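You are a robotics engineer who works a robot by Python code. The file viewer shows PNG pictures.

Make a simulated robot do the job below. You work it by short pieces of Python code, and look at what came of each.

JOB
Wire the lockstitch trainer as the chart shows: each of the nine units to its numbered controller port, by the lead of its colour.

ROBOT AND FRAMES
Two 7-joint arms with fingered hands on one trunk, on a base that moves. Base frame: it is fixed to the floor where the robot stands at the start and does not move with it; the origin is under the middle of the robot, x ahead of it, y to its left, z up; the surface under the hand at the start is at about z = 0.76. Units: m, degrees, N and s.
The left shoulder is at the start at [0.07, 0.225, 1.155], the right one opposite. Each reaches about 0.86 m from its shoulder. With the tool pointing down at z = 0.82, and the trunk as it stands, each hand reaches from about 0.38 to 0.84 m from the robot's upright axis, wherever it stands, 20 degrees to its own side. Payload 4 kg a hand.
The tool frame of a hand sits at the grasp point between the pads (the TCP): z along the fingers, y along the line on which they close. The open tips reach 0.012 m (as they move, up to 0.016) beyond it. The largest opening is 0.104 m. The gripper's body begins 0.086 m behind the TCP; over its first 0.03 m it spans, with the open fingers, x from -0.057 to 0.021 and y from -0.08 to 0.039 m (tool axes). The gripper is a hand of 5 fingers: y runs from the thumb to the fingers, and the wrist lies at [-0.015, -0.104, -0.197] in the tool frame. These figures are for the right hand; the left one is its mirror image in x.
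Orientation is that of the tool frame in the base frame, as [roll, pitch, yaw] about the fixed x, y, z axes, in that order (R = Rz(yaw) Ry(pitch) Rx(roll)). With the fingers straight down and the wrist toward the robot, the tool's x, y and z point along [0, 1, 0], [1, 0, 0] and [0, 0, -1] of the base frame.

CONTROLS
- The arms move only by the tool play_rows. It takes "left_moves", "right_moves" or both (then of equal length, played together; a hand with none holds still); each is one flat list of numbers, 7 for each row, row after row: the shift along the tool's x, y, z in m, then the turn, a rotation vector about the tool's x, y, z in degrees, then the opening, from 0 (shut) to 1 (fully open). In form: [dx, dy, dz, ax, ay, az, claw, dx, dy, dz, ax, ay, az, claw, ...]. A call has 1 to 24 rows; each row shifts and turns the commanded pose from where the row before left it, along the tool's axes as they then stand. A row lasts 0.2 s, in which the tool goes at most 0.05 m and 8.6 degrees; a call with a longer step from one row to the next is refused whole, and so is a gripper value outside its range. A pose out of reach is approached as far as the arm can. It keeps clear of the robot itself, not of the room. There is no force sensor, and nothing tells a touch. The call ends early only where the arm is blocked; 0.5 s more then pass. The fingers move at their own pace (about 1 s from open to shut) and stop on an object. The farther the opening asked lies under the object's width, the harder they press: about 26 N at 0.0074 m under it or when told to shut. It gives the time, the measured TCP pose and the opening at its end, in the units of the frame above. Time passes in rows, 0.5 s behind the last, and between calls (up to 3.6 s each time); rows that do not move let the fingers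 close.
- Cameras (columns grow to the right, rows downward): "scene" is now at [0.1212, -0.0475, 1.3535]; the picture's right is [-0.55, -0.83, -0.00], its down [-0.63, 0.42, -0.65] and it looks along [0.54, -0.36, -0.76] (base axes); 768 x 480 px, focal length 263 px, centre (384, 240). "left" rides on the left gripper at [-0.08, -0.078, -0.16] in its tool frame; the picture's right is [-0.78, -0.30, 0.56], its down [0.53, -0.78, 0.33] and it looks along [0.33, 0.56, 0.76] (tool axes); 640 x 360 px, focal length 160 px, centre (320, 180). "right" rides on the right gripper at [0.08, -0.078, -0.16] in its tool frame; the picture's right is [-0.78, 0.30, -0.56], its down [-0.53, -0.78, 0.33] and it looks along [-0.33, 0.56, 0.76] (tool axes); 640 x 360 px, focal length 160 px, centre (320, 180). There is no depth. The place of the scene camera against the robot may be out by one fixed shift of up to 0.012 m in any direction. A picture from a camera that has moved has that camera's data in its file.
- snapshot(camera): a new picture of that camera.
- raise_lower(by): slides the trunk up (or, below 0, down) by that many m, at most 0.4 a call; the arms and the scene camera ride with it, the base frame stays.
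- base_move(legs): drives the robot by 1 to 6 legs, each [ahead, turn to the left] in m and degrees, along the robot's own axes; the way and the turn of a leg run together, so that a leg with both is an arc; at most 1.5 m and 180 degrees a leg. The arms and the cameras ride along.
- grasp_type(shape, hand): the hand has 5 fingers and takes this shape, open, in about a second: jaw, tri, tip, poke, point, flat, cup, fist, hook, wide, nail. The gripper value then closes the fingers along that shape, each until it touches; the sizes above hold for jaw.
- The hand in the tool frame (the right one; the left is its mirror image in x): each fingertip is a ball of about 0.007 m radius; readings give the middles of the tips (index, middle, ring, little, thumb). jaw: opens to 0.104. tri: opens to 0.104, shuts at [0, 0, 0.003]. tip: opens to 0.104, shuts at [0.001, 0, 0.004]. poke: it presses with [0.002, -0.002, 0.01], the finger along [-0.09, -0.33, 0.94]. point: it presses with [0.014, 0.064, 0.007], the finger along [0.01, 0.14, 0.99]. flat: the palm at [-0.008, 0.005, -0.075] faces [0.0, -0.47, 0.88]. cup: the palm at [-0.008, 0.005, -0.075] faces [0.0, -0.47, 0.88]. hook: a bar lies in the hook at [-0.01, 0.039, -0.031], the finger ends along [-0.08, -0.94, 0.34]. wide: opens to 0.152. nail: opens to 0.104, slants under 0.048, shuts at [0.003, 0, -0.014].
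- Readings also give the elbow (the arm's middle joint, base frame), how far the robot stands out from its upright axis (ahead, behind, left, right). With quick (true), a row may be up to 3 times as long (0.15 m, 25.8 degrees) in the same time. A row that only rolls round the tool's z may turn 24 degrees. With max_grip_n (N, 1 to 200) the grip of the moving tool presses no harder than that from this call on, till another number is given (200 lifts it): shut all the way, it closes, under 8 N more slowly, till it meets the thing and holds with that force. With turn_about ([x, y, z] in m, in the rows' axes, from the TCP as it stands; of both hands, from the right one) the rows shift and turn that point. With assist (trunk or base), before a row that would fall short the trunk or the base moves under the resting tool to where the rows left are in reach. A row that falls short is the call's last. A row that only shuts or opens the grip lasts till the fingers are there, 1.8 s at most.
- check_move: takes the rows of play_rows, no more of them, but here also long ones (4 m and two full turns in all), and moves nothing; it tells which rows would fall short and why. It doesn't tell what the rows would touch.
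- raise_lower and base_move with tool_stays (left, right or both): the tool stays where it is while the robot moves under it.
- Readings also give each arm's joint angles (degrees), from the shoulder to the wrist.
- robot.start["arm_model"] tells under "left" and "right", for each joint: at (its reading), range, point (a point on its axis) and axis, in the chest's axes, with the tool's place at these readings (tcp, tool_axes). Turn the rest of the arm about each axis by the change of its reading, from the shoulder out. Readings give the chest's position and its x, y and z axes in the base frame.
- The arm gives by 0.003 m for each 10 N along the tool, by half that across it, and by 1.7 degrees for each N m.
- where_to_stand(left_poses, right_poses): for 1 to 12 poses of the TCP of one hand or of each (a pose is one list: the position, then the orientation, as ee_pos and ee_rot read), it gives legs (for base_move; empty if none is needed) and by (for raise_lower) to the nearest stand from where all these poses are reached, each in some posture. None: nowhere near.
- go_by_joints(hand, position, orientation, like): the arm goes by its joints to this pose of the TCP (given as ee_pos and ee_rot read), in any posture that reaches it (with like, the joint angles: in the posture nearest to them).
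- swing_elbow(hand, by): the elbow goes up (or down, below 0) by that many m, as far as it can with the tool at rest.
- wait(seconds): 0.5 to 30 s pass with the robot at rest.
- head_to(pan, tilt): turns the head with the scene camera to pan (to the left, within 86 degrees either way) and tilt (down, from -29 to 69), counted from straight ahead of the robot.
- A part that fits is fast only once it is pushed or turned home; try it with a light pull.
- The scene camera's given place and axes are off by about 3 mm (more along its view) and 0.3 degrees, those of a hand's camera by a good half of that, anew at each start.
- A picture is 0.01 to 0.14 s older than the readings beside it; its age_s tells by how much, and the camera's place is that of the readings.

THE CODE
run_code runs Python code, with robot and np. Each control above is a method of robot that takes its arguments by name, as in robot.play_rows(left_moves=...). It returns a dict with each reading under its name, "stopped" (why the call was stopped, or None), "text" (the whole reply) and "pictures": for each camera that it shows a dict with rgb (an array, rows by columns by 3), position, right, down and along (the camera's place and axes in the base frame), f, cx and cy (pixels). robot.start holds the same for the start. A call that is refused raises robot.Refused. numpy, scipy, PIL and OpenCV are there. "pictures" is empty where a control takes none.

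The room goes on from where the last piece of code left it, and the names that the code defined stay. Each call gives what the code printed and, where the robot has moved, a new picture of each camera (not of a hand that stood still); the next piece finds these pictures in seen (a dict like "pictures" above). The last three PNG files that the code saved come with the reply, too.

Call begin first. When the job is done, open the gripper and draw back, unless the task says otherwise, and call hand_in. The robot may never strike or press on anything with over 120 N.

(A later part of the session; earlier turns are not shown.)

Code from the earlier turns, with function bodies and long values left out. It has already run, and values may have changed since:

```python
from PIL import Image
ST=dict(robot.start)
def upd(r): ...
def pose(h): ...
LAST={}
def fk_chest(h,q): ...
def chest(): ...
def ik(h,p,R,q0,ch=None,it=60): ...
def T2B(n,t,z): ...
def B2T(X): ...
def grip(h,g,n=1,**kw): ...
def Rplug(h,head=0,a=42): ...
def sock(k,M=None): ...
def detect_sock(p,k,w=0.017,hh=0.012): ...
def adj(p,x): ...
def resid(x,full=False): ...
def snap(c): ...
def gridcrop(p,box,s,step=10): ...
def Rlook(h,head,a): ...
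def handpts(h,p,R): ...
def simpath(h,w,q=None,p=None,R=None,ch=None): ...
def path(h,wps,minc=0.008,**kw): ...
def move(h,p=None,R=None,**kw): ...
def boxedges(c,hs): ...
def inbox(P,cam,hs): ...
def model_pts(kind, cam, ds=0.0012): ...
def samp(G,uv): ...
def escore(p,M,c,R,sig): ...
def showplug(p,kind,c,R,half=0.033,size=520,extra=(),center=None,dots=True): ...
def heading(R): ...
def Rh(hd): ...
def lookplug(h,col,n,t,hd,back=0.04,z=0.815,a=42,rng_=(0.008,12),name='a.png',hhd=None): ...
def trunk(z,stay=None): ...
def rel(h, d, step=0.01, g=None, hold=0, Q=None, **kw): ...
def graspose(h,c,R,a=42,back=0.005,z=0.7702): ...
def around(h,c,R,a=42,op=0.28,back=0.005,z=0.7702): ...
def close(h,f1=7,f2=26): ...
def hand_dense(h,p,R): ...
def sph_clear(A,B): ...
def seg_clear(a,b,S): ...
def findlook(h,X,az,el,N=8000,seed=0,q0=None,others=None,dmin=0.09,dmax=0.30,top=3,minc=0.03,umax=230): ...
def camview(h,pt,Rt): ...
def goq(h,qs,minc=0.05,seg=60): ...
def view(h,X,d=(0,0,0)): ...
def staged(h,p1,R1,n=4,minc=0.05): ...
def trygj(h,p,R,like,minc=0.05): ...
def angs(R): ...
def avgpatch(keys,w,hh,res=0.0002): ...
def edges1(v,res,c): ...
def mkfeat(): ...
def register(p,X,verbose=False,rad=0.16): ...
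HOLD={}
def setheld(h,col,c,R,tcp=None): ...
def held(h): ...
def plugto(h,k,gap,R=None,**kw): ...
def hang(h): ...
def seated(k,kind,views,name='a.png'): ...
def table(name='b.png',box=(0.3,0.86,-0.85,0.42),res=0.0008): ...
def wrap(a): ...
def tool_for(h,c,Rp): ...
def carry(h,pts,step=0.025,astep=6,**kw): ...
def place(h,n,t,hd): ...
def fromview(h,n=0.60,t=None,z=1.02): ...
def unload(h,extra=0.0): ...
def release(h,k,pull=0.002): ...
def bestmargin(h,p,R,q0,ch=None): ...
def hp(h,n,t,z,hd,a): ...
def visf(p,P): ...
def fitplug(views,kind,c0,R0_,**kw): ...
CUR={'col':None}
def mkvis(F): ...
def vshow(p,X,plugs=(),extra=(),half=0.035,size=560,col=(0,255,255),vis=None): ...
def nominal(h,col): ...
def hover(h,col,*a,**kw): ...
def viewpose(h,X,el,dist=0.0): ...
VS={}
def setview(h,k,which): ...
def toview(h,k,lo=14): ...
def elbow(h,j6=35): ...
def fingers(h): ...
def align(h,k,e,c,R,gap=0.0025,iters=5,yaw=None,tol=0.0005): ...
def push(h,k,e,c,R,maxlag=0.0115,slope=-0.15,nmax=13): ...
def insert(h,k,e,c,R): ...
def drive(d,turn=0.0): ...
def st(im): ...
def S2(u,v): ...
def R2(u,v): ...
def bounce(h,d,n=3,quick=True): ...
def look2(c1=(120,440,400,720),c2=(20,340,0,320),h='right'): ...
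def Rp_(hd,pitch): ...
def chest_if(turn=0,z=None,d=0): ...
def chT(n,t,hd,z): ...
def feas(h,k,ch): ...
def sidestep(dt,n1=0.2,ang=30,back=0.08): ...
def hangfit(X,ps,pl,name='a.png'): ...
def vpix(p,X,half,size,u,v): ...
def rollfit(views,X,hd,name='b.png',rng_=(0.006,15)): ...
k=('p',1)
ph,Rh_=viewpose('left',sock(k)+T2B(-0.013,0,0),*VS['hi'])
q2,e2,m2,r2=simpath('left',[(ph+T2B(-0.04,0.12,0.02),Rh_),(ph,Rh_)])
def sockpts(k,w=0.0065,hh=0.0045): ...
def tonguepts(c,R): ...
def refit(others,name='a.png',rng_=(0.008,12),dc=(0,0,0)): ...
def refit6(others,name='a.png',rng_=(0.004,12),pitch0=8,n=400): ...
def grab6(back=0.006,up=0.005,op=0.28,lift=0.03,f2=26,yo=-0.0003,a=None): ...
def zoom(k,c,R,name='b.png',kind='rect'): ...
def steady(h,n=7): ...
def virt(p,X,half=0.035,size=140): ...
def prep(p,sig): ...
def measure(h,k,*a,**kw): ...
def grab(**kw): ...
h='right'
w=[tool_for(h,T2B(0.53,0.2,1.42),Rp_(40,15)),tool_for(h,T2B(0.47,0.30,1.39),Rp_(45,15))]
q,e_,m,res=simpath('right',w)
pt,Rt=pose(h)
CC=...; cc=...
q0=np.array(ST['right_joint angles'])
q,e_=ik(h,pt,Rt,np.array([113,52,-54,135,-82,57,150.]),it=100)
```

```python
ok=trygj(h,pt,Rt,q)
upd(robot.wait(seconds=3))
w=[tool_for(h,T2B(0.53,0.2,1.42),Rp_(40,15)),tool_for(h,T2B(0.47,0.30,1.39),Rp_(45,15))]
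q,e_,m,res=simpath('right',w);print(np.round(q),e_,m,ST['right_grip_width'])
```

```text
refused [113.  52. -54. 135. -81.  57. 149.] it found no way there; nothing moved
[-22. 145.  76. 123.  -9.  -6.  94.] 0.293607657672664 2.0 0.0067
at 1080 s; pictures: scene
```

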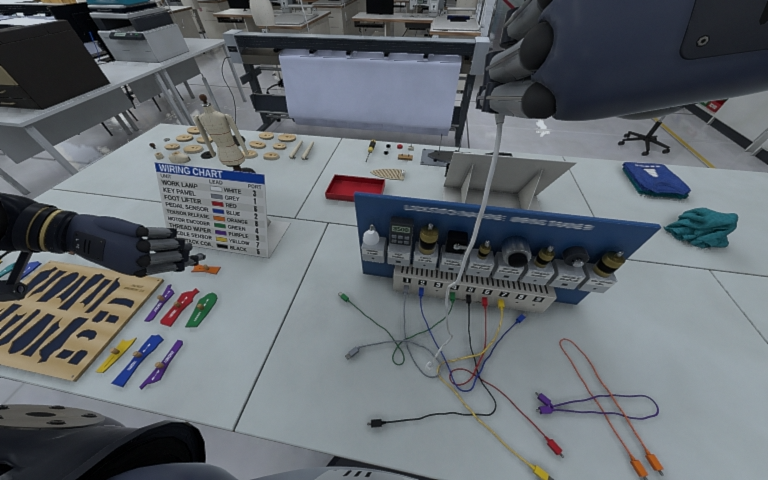

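```python
for tgt in[(0.66,-0.1,1.45,20,20),(0.68,-0.25,1.45,15,20),(0.66,-0.4,1.5,15,25),(0.66,-0.1,1.42,30,10)]:
    p_,R_=tool_for(h,T2B(*tgt[:3]),Rp_(*tgt[3:]))
    q,e_,m,res=simpath('right',[(p_,R_)]);q2,e2=ik(h,p_,R_,np.array([100,52,-40,115,-82,57,130.]),it=100)
    print(tgt,np.round(q),round(e_,3),round(m),np.round(q2))
p_,R_=tool_for(h,T2B(0.66,-0.12,1.44),Rp_(25,12))
ok=trygj(h,p_,R_,np.array([100,52,-40,115,-82,57,130.]))
```

```text
(0.66, -0.1, 1.45, 20, 20) [  6. 143.  17. 120.  29.  32.  37.] 0.001 2 [ 94.  56. -43. 120. -75.  64. 122.]
(0.68, -0.25, 1.45, 15, 20) [ 14. 137.  -4. 110.  19.  47.  35.] 0.0 2 [ 83.  73. -33. 110. -59.  70.  99.]
(0.66, -0.4, 1.5, 15, 25) [ 20. 129. -14.  87.  12.  71.  34.] 0.0 2 [ 83.  79. -24.  87. -49.  87.  80.]
(0.66, -0.1, 1.42, 30, 10) [ -2. 145.  18. 112.  25.  48.  39.] 0.001 2 [ 91.  53. -44. 112. -62.  72. 111.]
refused [ 93.  55. -43. 113. -64.  72. 114.] it found no way there; nothing moved
at 1085 s; pictures: scene
```

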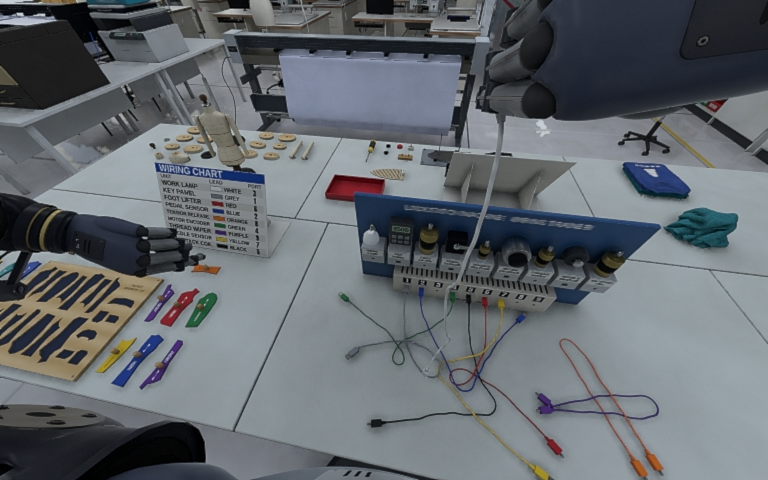

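```python
path(h,[tool_for(h,T2B(0.66,-0.4,1.5),Rp_(15,25))],step=0.015,astep=3);print(ST['right_joint angles'],B2T(ST['right_elbow']))
upd(robot.swing_elbow(hand='right',by=-0.05));print(ST['right_joint angles'],B2T(ST['right_elbow']))
```

```text
[23.5, 121.4, -7.8, 87.1, 1.2, 70.1, 42.4] [ 0.2195 -0.4948  1.4846]
[24.5, 111.3, 2.7, 87.1, -13.4, 71.2, 53.8] [ 0.2364 -0.5172  1.4417]
at 1094 s; pictures: scene, right
```

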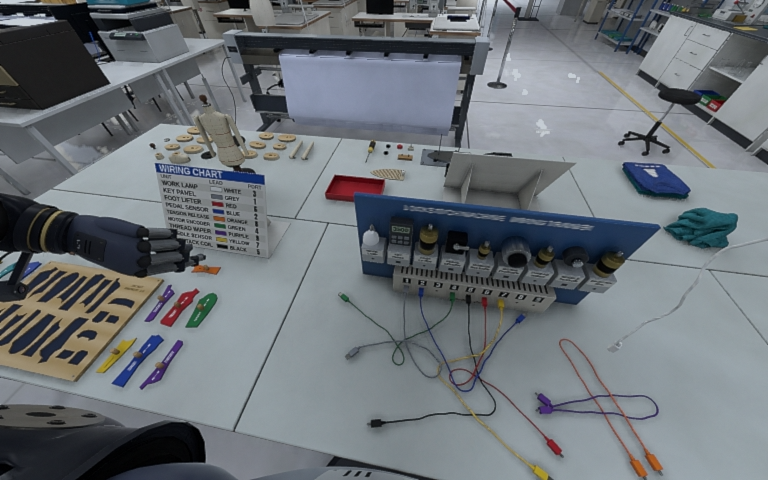

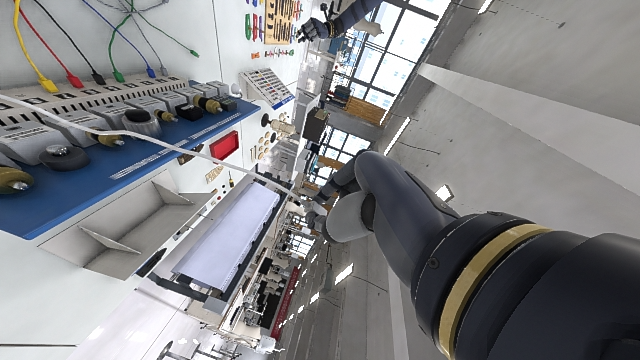

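```python
for i in range(3):
    upd(robot.swing_elbow(hand='right',by=-0.08));print(ST['right_joint angles'],B2T(ST['right_elbow']))
    if ST['right_joint angles'][1]<65: break
w=[tool_for(h,T2B(0.60,-0.1,1.46),Rp_(22,22)),tool_for(h,T2B(0.53,0.2,1.42),Rp_(40,15)),tool_for(h,T2B(0.47,0.30,1.39),Rp_(45,15))]
for i in(1,2,3):
    q,e_,m,res=simpath('right',w[:i]);print(np.round(q),e_,m)
```

```text
[-29.8, 95.6, 77.4, 86.7, -38.0, 80.1, 72.4] [ 0.3036 -0.5385  1.3613]
[-47.5, 95.5, 97.1, 86.6, -40.1, 81.3, 73.8] [ 0.3073 -0.5375  1.3547]
[-55.0, 95.9, 105.6, 86.4, -41.0, 81.9, 74.5] [ 0.3122 -0.5389  1.3555]
[-51. 111. 103. 127. -57.  49. 118.] 8.68232652125406e-05 10.865425011621447
[-42. 145.  90. 119. -74.  23. 148.] 0.14305252928254034 2.0
[ -46.  145.   98.  122. -104.   31.  170.] 0.29266821346548333 2.0
at 1103 s; pictures: scene
```

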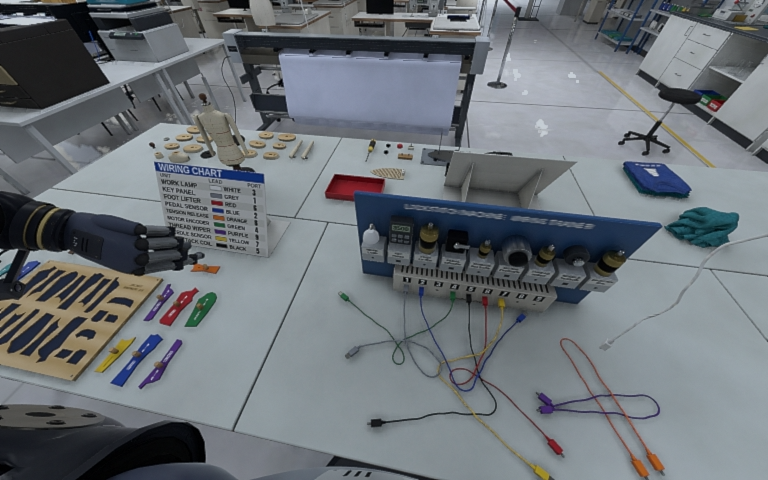

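```python
pt,Rt=pose(h)
ok=trygj(h,pt,Rt,np.array([83,79,-24,87,-49,87,80.]))
if not ok:
    for d in[(-0.06,0,-0.06),(-0.1,0,-0.05),(-0.08,0.03,-0.1),(-0.12,-0.02,-0.08)]:
        q,e_,m,res=simpath('right',[(pt+T2B(*d),Rt)]);print(d,np.round(q))
```

```text
ok [ 84.  79. -24.  86. -50.  88.  80.] [23.2, 118.2, -3.7, 86.3, -3.4, 70.6, 46.1]
at 1112 s; pictures: scene
```

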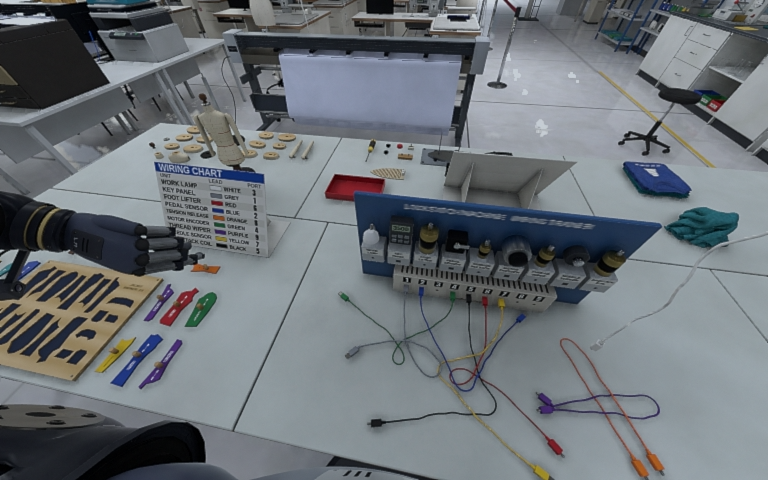

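```python
import itertools
goal=[tool_for(h,T2B(0.53,0.2,1.40),Rp_(40,25))]
for n1,t1,p1,n2,t2,p2 in itertools.product((0.55,0.62),(-0.5,),(25,45),(0.7,),(-0.35,-0.15),(45,)):
    w=[tool_for(h,T2B(n1,t1,1.385),Rp_(15,p1)),tool_for(h,T2B(n2,t2,1.385),Rp_(15,p2))]
    out=[np.round(simpath('right',ww)[0]).astype(int).tolist() for ww in(w[:1],w,w+goal)]
    print(n1,t1,p1,n2,t2,p2,out)
```

```text
0.55 -0.5 25 0.7 -0.35 45 [[62, 122, -53, 90, -5, 85, 29], [65, 103, -53, 110, -5, 44, 19], [98, 9, -59, 125, -114, 58, 154]]
0.55 -0.5 25 0.7 -0.15 45 [[62, 122, -53, 90, -5, 85, 29], [-17, 105, 31, 134, -26, 3, 47], [-31, 145, 76, 128, 31, -11, 38]]
0.55 -0.5 45 0.7 -0.35 45 [[76, 123, -70, 95, 4, 79, 10], [68, 102, -55, 110, -6, 44, 20], [99, 10, -60, 125, -114, 56, 154]]
0.55 -0.5 45 0.7 -0.15 45 [[76, 123, -70, 95, 4, 79, 10], [-18, 105, 32, 134, -29, 3, 50], [-31, 145, 75, 128, 29, -11, 41]]
0.62 -0.5 25 0.7 -0.35 45 [[48, 113, -40, 83, -7, 80, 31], [58, 104, -48, 110, -1, 43, 15], [-31, 145, 75, 128, 29, -11, 41]]
0.62 -0.5 25 0.7 -0.15 45 [[48, 113, -40, 83, -7, 80, 31], [-17, 105, 31, 134, -19, 3, 41], [-32, 145, 77, 128, 35, -12, 34]]
0.62 -0.5 45 0.7 -0.35 45 [[66, 113, -62, 89, 5, 74, 9], [61, 103, -50, 110, -3, 43, 17], [96, 9, -58, 125, -115, 59, 153]]
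0.62 -0.5 45 0.7 -0.15 45 [[66, 113, -62, 89, 5, 74, 9], [-17, 105, 31, 134, -25, 3, 46], [-32, 145, 76, 128, 32, -11, 38]]
at 1112 s; pictures: none, as the robot has not moved
```

```python
path(h,[tool_for(h,T2B(0.55,-0.5,1.40),Rp_(15,35))],step=0.015,astep=3);print(ST['right_joint angles'],B2T(ST['right_elbow']))
upd(robot.swing_elbow(hand='right',by=-0.06));print(ST['right_joint angles'],B2T(ST['right_elbow']))
for n2,t2,p2 in[(0.7,-0.4,35),(0.68,-0.3,35),(0.62,-0.3,35),(0.7,-0.45,35)]:
    w=[tool_for(h,T2B(n2,t2,1.39),Rp_(20,p2))]
    print(n2,t2,[np.round(simpath('right',ww)[0]).astype(int).tolist() for ww in(w,w+goal)])
```

```text
[67.6, 122.6, -58.1, 91.6, -0.1, 81.7, 22.0] [ 0.1231 -0.499   1.392 ]
[88.9, 116.4, -63.6, 91.3, -13.6, 83.4, 35.3] [ 0.1413 -0.5182  1.3276]
0.7 -0.4 [[85, 94, -61, 93, -22, 66, 39], [114, 16, -72, 124, -111, 41, 162]]
0.68 -0.3 [[83, 96, -58, 113, -26, 50, 49], [111, 15, -70, 124, -111, 44, 161]]
0.62 -0.3 [[85, 107, -59, 121, -19, 51, 47], [106, 13, -66, 124, -112, 49, 158]]
0.7 -0.45 [[85, 92, -61, 82, -22, 75, 36], [114, 16, -72, 124, -111, 41, 162]]
at 1121 s; pictures: scene, right
```

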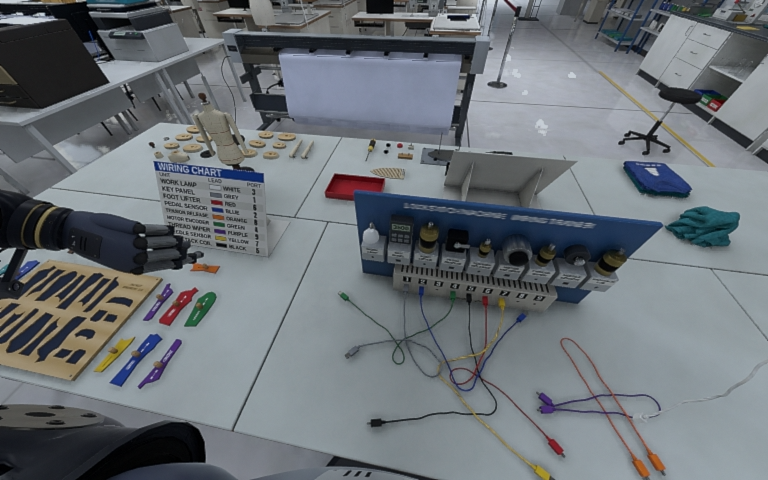

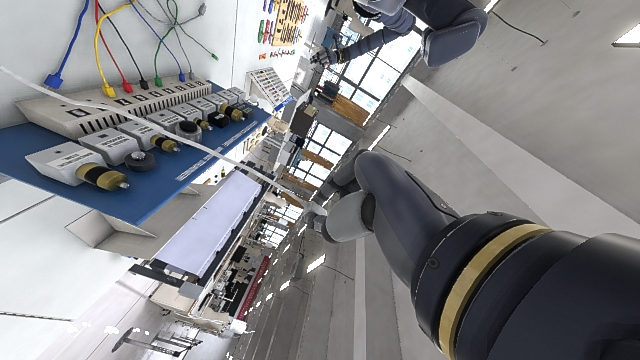

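```python
path(h,[tool_for(h,T2B(0.68,-0.35,1.41),Rp_(20,35))],step=0.015,astep=3);print(ST['right_joint angles'],B2T(ST['right_elbow']))
if ST['right_joint angles'][0]>60:
    path(h,[tool_for(h,T2B(0.65,-0.15,1.41),Rp_(28,30))],step=0.015,astep=3);print(ST['right_joint angles'],B2T(ST['right_elbow']))
```

```text
[81.7, 95.8, -54.6, 104.0, -24.3, 58.5, 47.2] [ 0.2533 -0.5442  1.3281]
[85.5, 77.9, -49.3, 125.3, -49.1, 45.8, 84.7] [ 0.3544 -0.5362  1.33  ]
at 1128 s; pictures: scene, right
```

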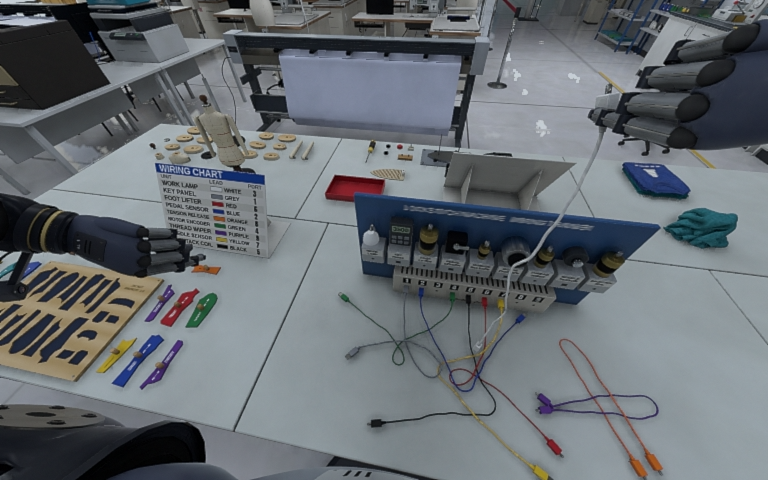

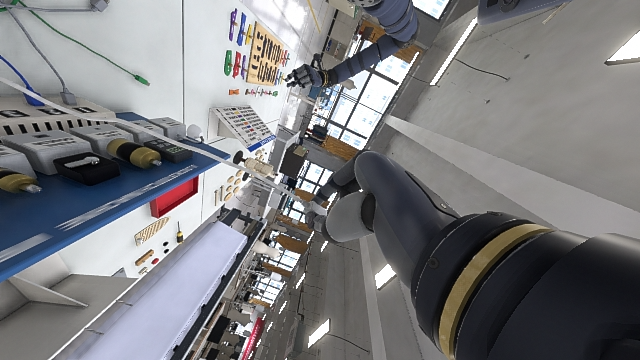

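```python
move('left',T2B(0.58,0.52,1.1));print(ST['left_joint angles'])
path(h,[tool_for(h,T2B(0.56,0.12,1.42),Rp_(38,18)),tool_for(h,T2B(0.46,0.31,1.39),Rp_(46,15))],step=0.012,astep=3);print(ST['right_joint angles'])
upd(robot.wait(seconds=4))
ps=snap('scene');pl=snap('left');X=T2B(0.44,0.28,0.83)
Image.fromarray(np.hstack([vshow(p,X,half=0.1,size=600) for p in(ps,pl)])).save('b.png')
```

```text
[5.7, 109.2, -48.9, 84.4, 1.8, 75.1, -8.4]
[122.6, -4.7, -75.7, 107.5, -101.2, 37.3, 163.0]
at 1147 s; pictures: scene, right, left, b.png
```

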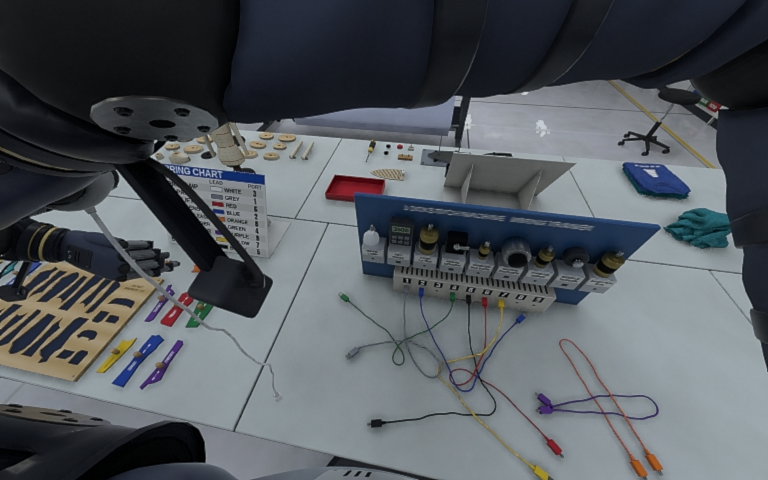

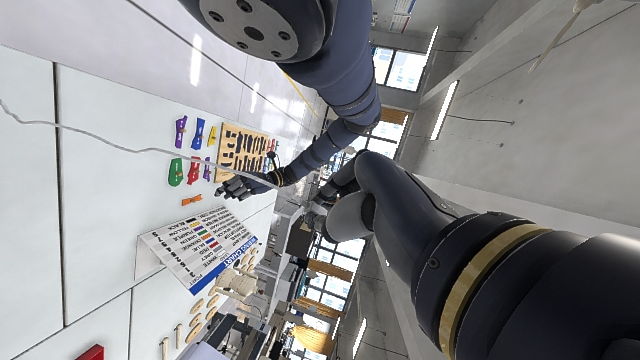

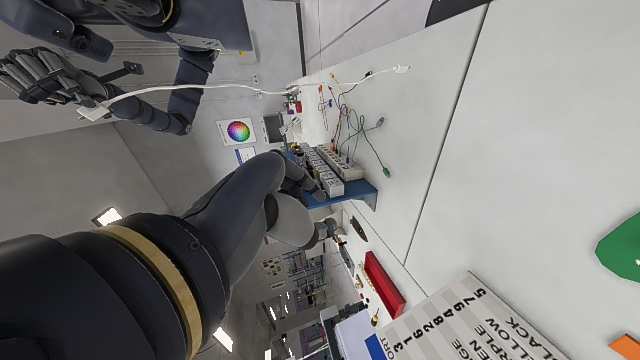

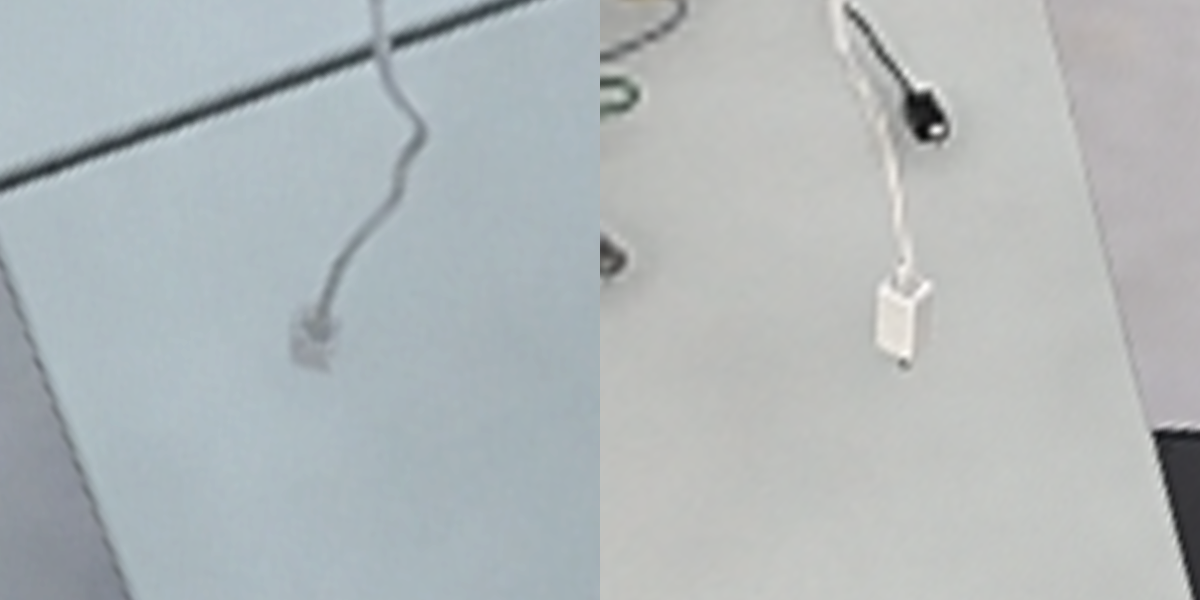

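```python
w2=[tool_for(h,T2B(*x[:3]),Rp_(*x[3:])) for x in[(0.46,0.31,1.354,46,15),(0.49,0.26,1.338,44,15),(0.54,0.17,1.31,40,15),(0.58,0.10,1.262,36,12),(0.60,0.06,1.16,32,5)]]
path(h,w2,step=0.009,astep=3)
ps=snap('scene');pl=snap('left');pr=snap('right');X=T2B(0.47,0.22,0.77)
Image.fromarray(np.hstack([vshow(p,X,half=0.12,size=500) for p in(ps,pl,pr)])).save('a.png');print(ST['right_joint angles'])
```

```text
[91.6, 40.7, -94.3, 134.4, -115.9, 33.7, 148.9]
at 1160 s; pictures: scene, right, a.png
```

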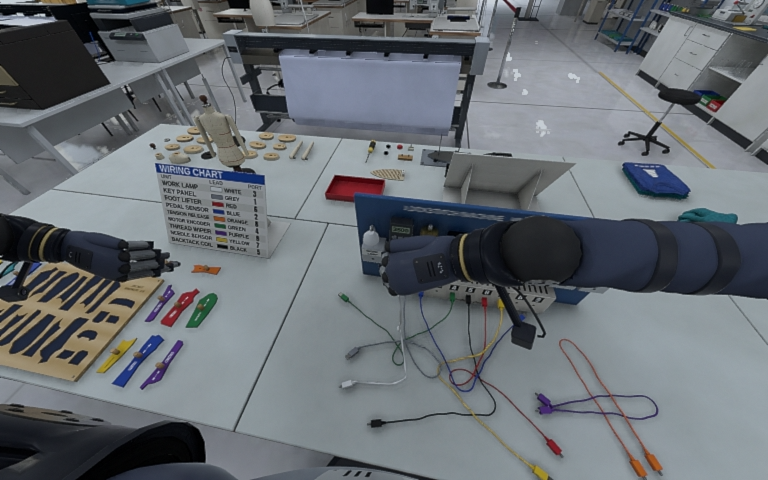

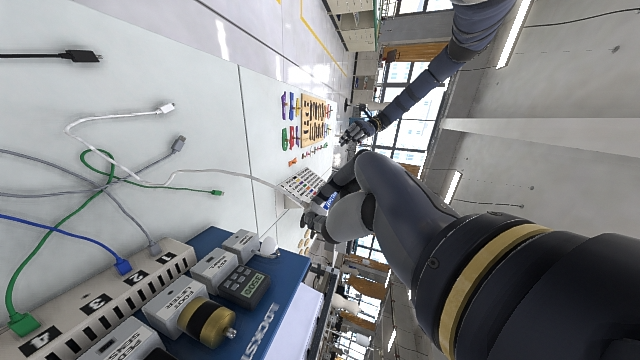

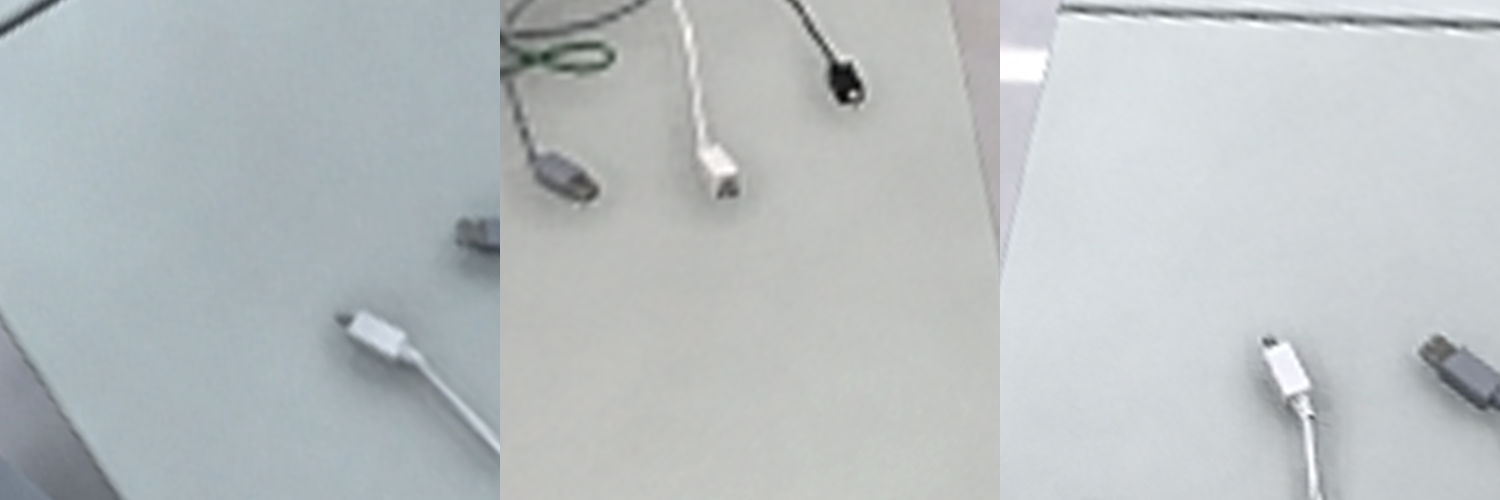

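```python
path(h,[tool_for(h,T2B(0.57,-0.03,1.0),Rp_(25,0))],step=0.015,astep=4)
move('left',T2B(0.64,0.36,0.96),Rplug('left',-15,45));print(ST['left_joint angles'])
trunk(1.22,'both');elbow(h)
k=('p',3);CUR['col']='white'
carry(h,[(0.62,-0.06,0.87,10),(0.715,-0.059,0.825,0)],step=0.015);elbow(h)
VS['lo']=(20,0.01);ph,Rh_=viewpose('left',sock(k)+T2B(-0.013,0,0),44,0.045)
q2,e2,m2,r2=simpath('left',[(ph+T2B(-0.04,0.12,0.02),Rh_),(ph,Rh_)]);print(ST['left_joint angles'],np.round(q2),e2,m2,ST['right_joint angles'])
```

```text
[-1.1, 84.0, -32.3, 104.1, -34.0, 35.3, 26.0]
trunk: unreachable right
Traceback (most recent call last):
  File "code171", line 4, in <module>
    trunk(1.22,'both');elbow(h)
    ~~~~~^^^^^^^^^^^^^
  File "code35", line 9, in trunk
    if e>0.002: print('trunk: unreachable',h);raise Short()
                                              ^^^^^^^^^^^^^
Short
at 1165 s; pictures: scene, right, left
```

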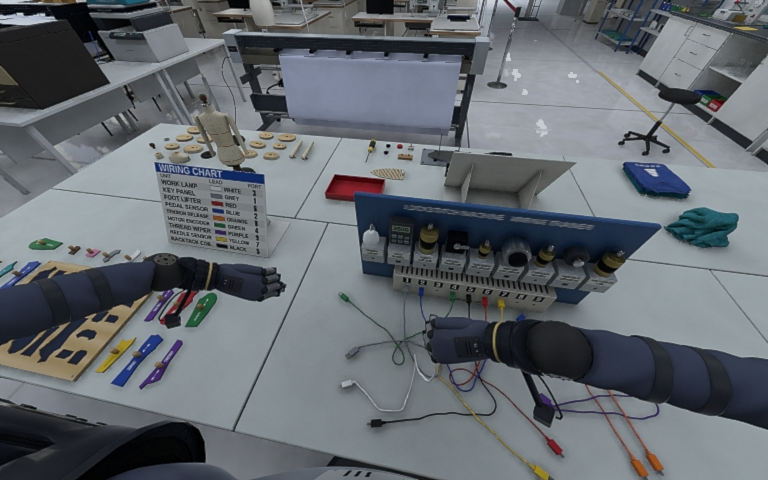

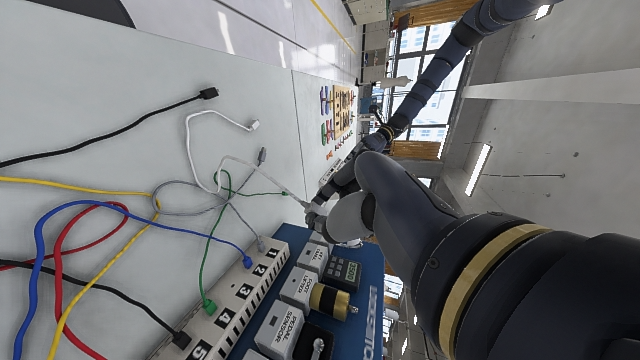

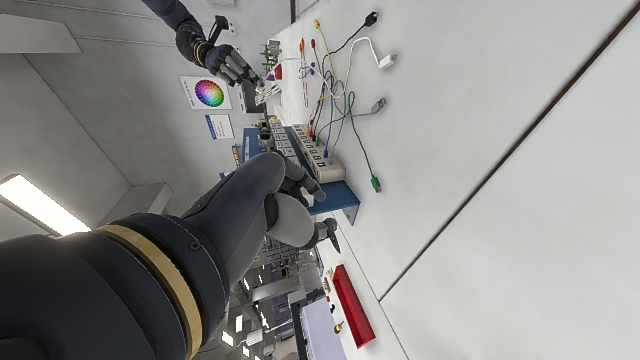

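```python
k=('p',3);CUR['col']='white'
carry(h,[(0.62,-0.06,0.87,10),(0.70,-0.059,0.83,0)],step=0.015)
VS['lo']=(20,0.01);ph,Rh_=viewpose('left',sock(k)+T2B(-0.013,0,0),44,0.045)
move('left',ph+T2B(-0.04,0.12,0.02),Rh_);print(ST['left_joint angles'])
trunk(1.25,'both');elbow(h);print(ST['left_joint angles'],ST['right_joint angles'])
plugto(h,k,0.012,step=0.012,minc=0.002)
toview('left',k,lo=20)
e,c,R=measure(h,k,name='a.png',both=True,rng_=(0.004,10));print(ST['right_grip_width'],ST['right_fingertips'][0],ST['right_fingertips'][4])
```

```text
[22.9, 42.2, -43.9, 104.5, -61.5, 46.0, -4.3]
[29.2, 45.9, -43.3, 112.3, -63.3, 44.6, 8.3] [22.8, 39.3, -56.1, 109.7, -148.5, 36.2, 134.9]
white ('p', 3) tip [-15.1   0.2   4.5] ypr [ 2.1 -1.6 -0.9] hand [0.  0.1 0.1] tool [-3.8 -1.3  2.4] j6 30.2
0.0063 [0.0012, 0.0106, 0.0055] [-0.0005, -0.0117, 0.002]
at 1179 s; pictures: scene, right, left, a.png
```

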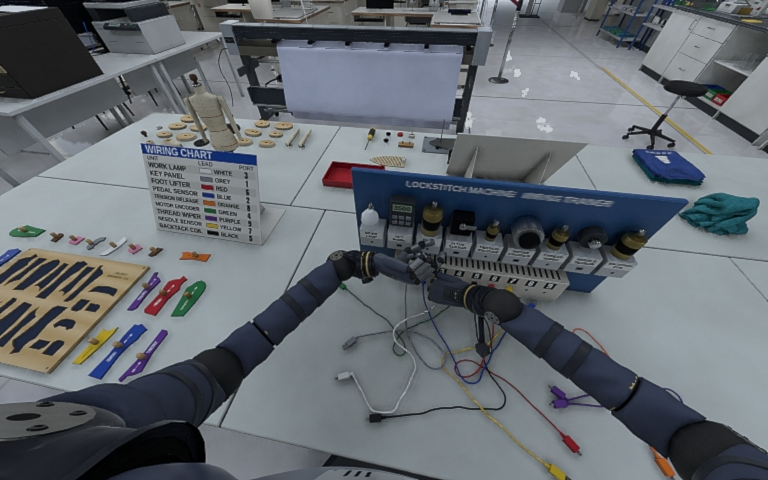

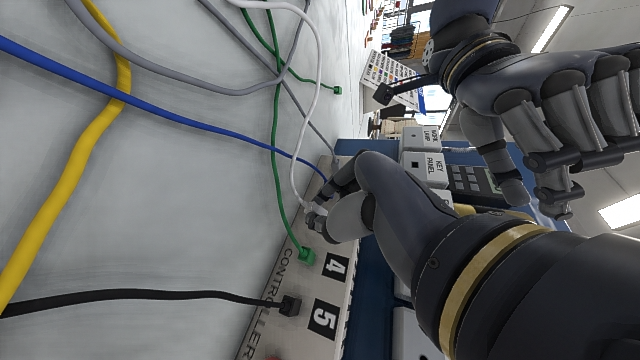

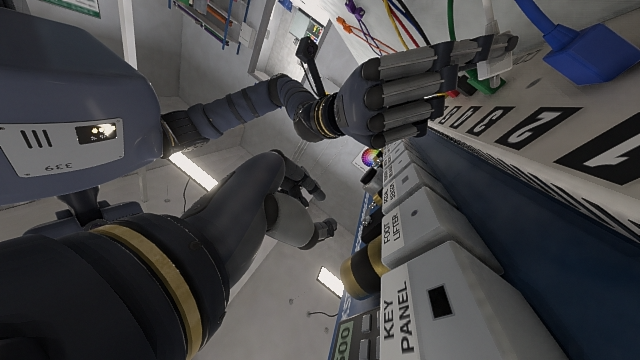

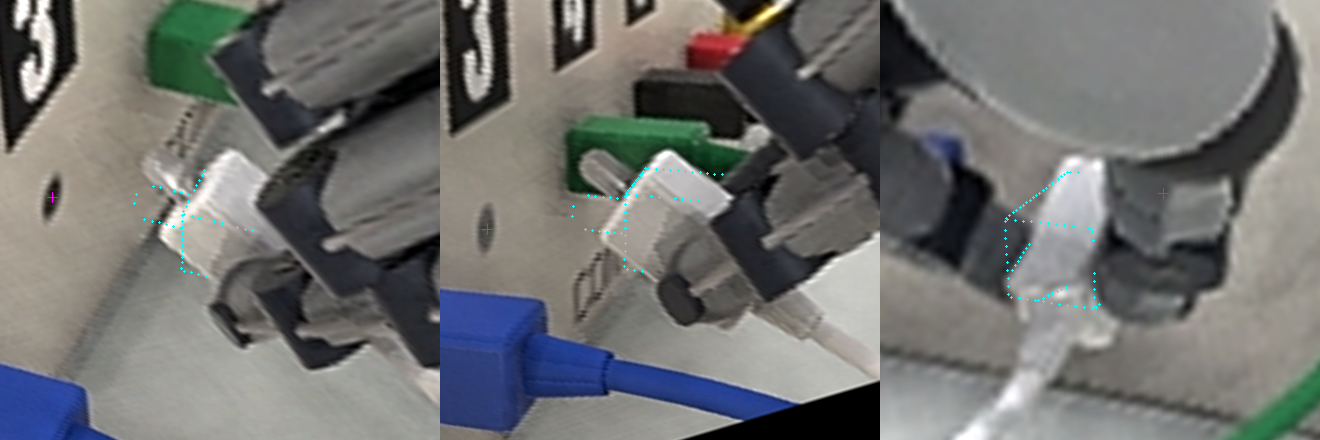

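```python
move('left',pose('left')[0]+T2B(-0.03,0.10,0.01))
HOLD[h]=('white',np.array([-0.003,-0.001,0.003]),Rplug(h,0,15).T@Rh(0))
rel(h,T2B(-0.04,-0.01,0.005),step=0.012)
carry(h,[(0.675,-0.113,0.80,0)],step=0.015)
p_,Rt=tool_for(h,T2B(0.675,-0.113,0.7664),Rh(0));print(B2T(p_))
rel(h,[0,0,0.7725-pose(h)[0][2]],step=0.006)
grip(h,0.27,n=3);rel(h,[0,0,0.05],step=0.012);HOLD.pop(h)
hover(h,'white',0.677,-0.113,0,fwd=0.02,via=False,rng_=(0.01,20))
```

```text
[ 0.6713 -0.112   0.7685]
white at [ 0.6843 -0.1201  0.7664] heading 20.0 q [23.0, 46.8, -57.5, 106.5, -138.5, 27.2, 127.7]
at 1189 s; pictures: scene, right, left, a.png
```

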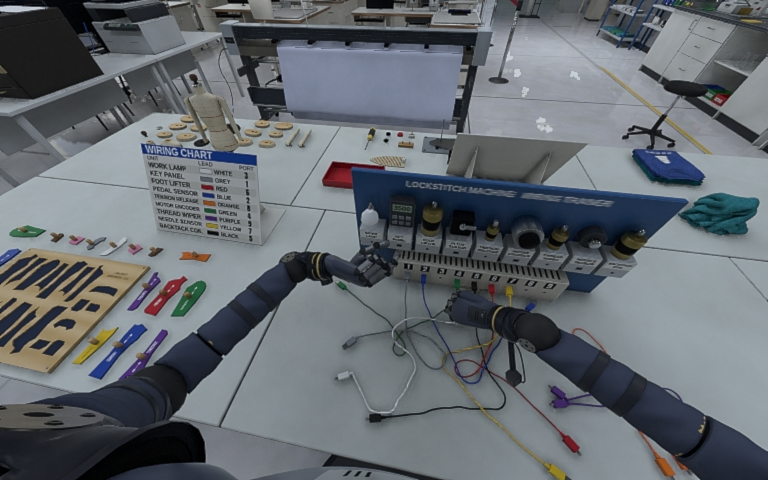

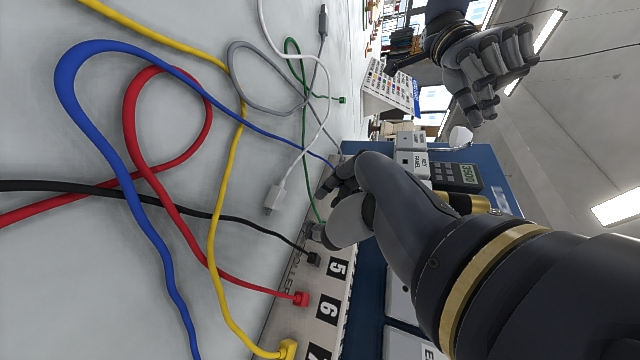

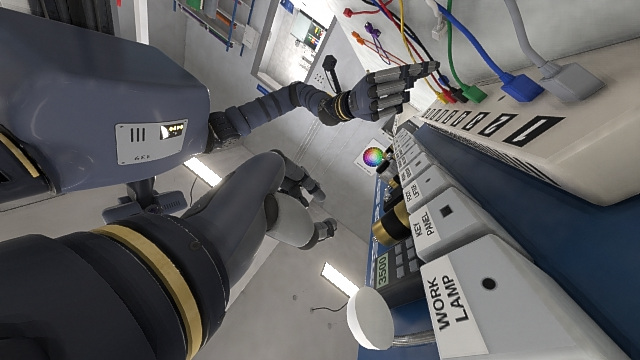

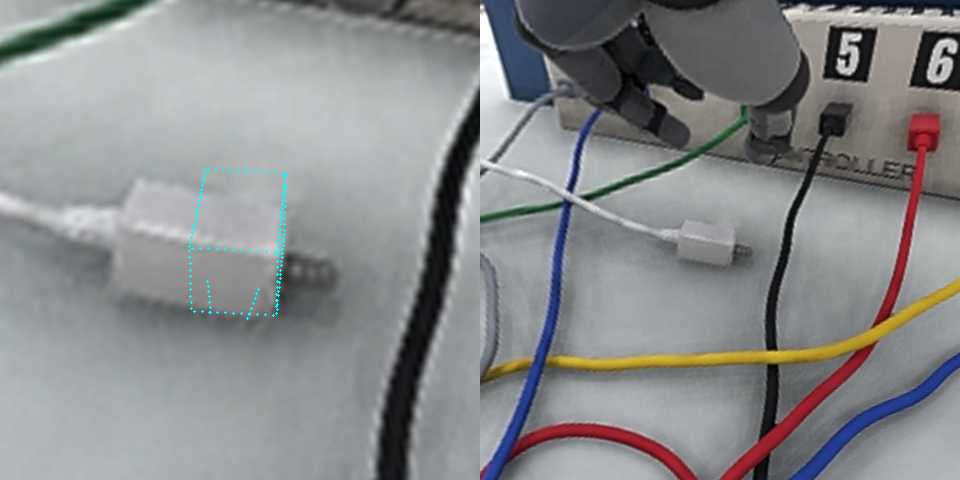

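```python
h_,col,c,Rp,rev,a,pic=LAST['hov'];LAST['hov']=(h_,col,T2B(0.68,-0.117,0.7664),Rh(-72),rev,a,pic)
refit([],rng_=(0.008,20));c,Rp=LAST['hov'][2:4]
n_,t_,_=B2T(c)
for hh in('right','left'):
  for hd in(-50,-60,-70):
    for a in(10,25,42):
        w=[hp(hh,n_-0.02,t_,0.85,hd/2,a),hp(hh,n_,t_,0.82,hd,a),hp(hh,n_,t_,0.772,hd,a)]
        if hh=='left': w=[hp(hh,0.6,0.15,0.98,-20,42)]+w
        q,e_,m,res=simpath(hh,w);print(hh,hd,a,np.round(q),round(e_,3),round(m),round(res['trainer'],3),round(res['table'],3))
```

```text
white at [ 0.6789 -0.115   0.7664] heading -86.2
right -50 10 [   5.   21.  -28.  104. -162.   61.  168.] 0.0 2 0.056 0.037
right -50 25 [   2.   20.  -33.  109. -162.   60.  170.] 0.124 2 0.066 0.034
right -50 42 [ -14.  -21.   11.  107. -162.   35.   90.] 0.116 2 0.078 0.028
right -60 10 [   1.   13.  -22.  106. -162.   64.  170.] 0.064 2 0.057 0.037
right -60 25 [  -1.   12.  -28.  111. -162.   65.  170.] 0.182 2 0.065 0.034
right -60 42 [ -11.  -21.   18.  109. -162.   31.   85.] 0.164 2 0.075 0.028
right -70 10 [  -2.    5.  -17.  108. -162.   67.  170.] 0.129 2 0.061 0.037
right -70 25 [  -3.    6.  -25.  114. -162.   69.  170.] 0.241 2 0.065 0.034
right -70 42 [  -6.  -21.   25.  115. -162.   26.   71.] 0.314 2 0.069 0.028
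left -50 10 [ 53.  -7. -74.  41. -89.  72.  73.] 0.0 8 -0.013 0.037
left -50 25 [ 48.   3. -74.  58. -89.  59.  69.] 0.0 8 0.019 0.034
left -50 42 [ 45.  11. -78.  67. -80.  43.  53.] 0.0 8 0.052 0.028
left -60 10 [ 56. -13. -75.  29. -87.  78.  59.] 0.0 8 -0.027 0.037
left -60 25 [ 51.  -1. -74.  50. -85.  67.  56.] 0.0 8 -0.001 0.034
left -60 42 [ 46.   8. -76.  59. -75.  54.  40.] 0.0 8 0.024 0.028
left -70 10 [ 59. -21. -77.  10. -85.  84.  43.] 0.027 2 -0.043 0.037
left -70 25 [ 53.  -6. -75.  39. -82.  74.  44.] 0.0 8 -0.02 0.034
left -70 42 [ 49.   3. -74.  49. -73.  65.  29.] 0.0 8 -0.003 0.028
at 1189 s; pictures: a.png
```

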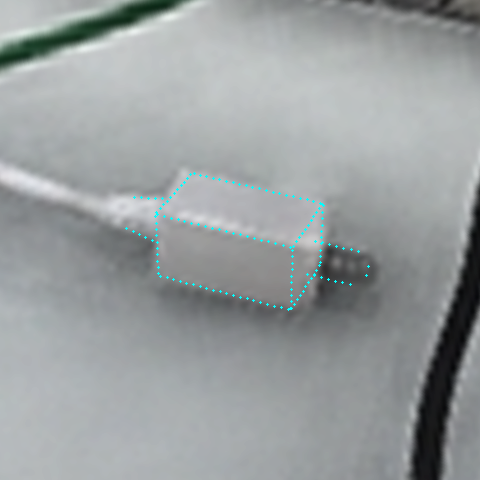

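```python
Rt=Rplug(h,-42,15);p_=np.r_[c[:2],0.7715]
path(h,[hp(h,n_-0.01,t_,0.83,-20,25),(p_+[0,0,0.035],Rt)],g=0.34,step=0.02,astep=5)
e_=p_+[0,0,0.035]-pose(h)[0];rel(h,e_*0.6+[0,0,-0.026],step=0.01);e_=p_+[0,0,0.009]-pose(h)[0];rel(h,e_*0.5+[0,0,-0.009],step=0.004)
p0=snap(h);close(h,f2=12);rel(h,[0,0,0.02],step=0.008);p1=snap(h)
Image.fromarray(np.hstack([vshow(p0,c,size=500),vshow(p1,c+[0,0,0.02],size=500),vshow(snap('scene'),c+[0,0,0.02],size=500)])).save('a.png')
```

```text
closed 0.0244 0.0112 [0.0013, 0.0099, 0.0031] [-0.0005, -0.013, 0.0031]
at 1196 s; pictures: scene, right, a.png
```

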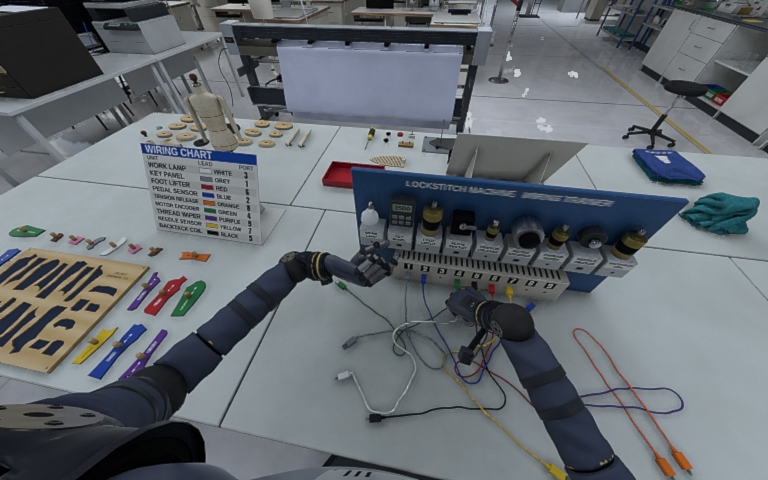

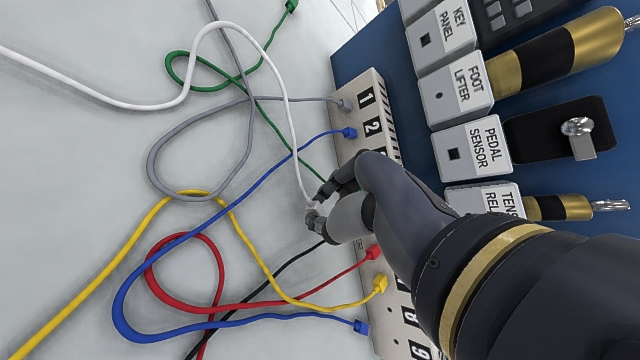

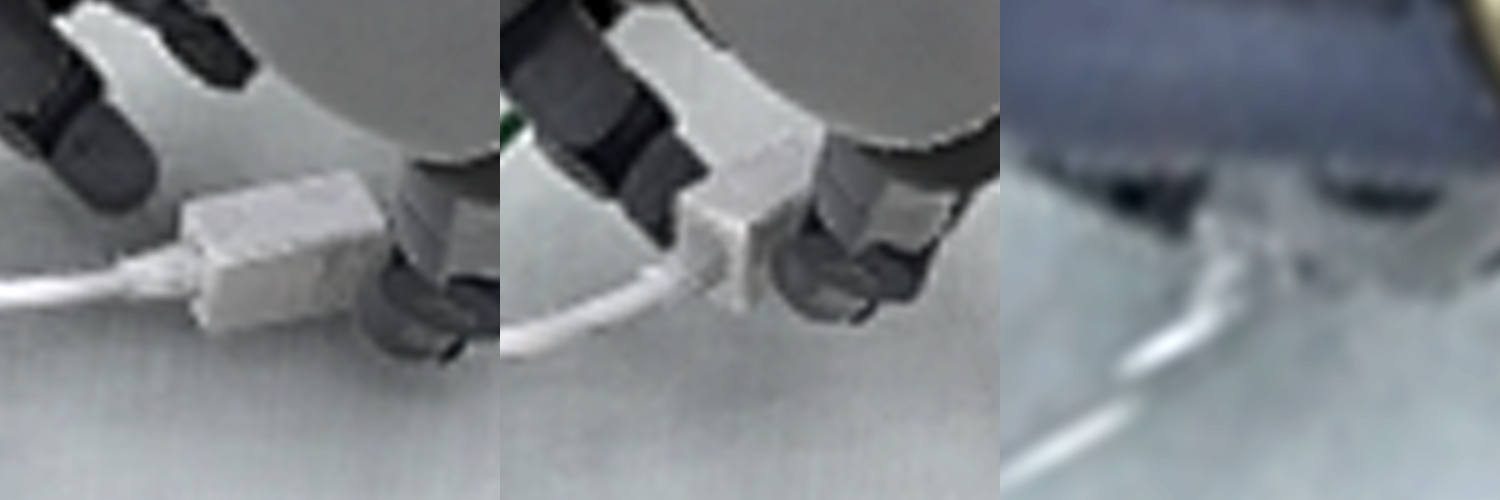

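```python
path(h,[hp(h,0.66,-0.12,0.80,-10,15),hp(h,0.60,-0.15,0.80,0,15),hp(h,0.64,-0.135,0.79,5,15),hp(h,0.69,-0.118,0.781,0,15)],step=0.012,astep=5)
rel(h,[0,0,0.7708-pose(h)[0][2]],step=0.004)
for g in(0.1,0.16,0.22,0.27): grip(h,g,n=1)
rel(h,[0,0,0.04],step=0.01)
hover(h,'white',0.69,-0.118,0,fwd=0.02,via=False,rng_=(0.01,30))
```

```text
white at [ 0.7075 -0.1121  0.7664] heading -53.5 q [7.7, 33.1, -30.9, 105.1, -130.9, 42.1, 102.2]
at 1209 s; pictures: scene, right, a.png
```

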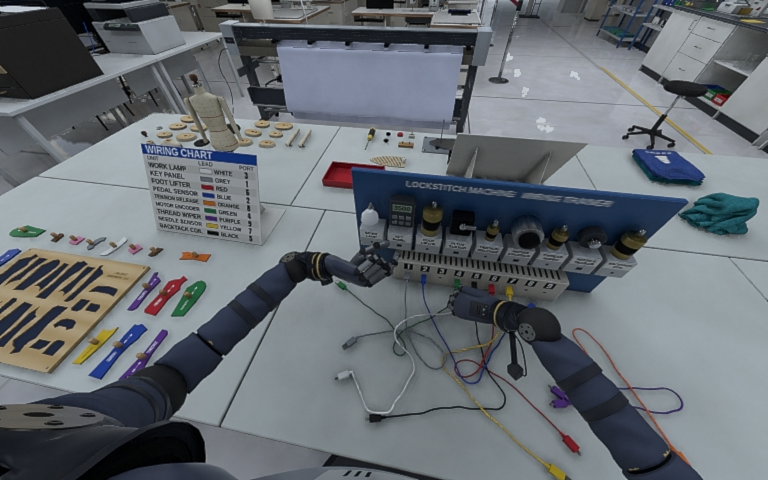

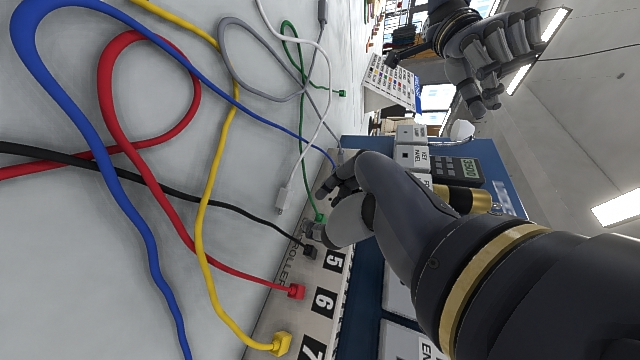

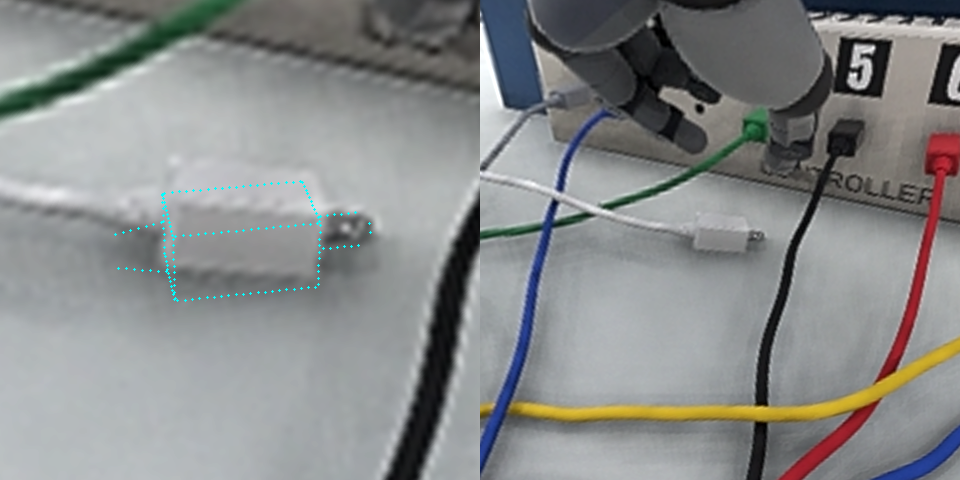

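```python
h_,col,c,Rp,rev,a,pic=LAST['hov'];LAST['hov']=(h_,col,T2B(0.712,-0.113,0.7664),Rh(-72),rev,a,pic)
refit([],name='b.png',rng_=(0.006,15));c,Rp=LAST['hov'][2:4];n_,t_,_=B2T(c)
move('left',pose('left')[0]+T2B(-0.02,0.16,0.0))
Rt=Rplug(h,-40,18);p_=np.r_[(c-Rp[:,0]*0.002)[:2],0.7715]
path(h,[hp(h,n_-0.01,t_,0.83,-20,25),(p_+[0,0,0.035],Rt)],g=0.32,step=0.02,astep=5)
e_=p_+[0,0,0.035]-pose(h)[0];rel(h,e_*0.6+[0,0,-0.026],step=0.01);e_=p_+[0,0,0.009]-pose(h)[0];rel(h,e_*0.5+[0,0,-0.009],step=0.004)
p0=snap(h);close(h,f2=14);rel(h,[0,0,0.012],step=0.008);p1=snap(h)
Image.fromarray(np.hstack([vshow(p0,c,size=500),vshow(p1,c+[0,0,0.012],size=500)])).save('a.png')
```

```text
white at [ 0.7143 -0.1111  0.7664] heading -73.9
closed 0.0061 0.0056 [0.0035, 0.0101, 0.0047] [-0.0027, -0.0103, 0.0028]
at 1218 s; pictures: scene, right, left, b.png, a.png
```

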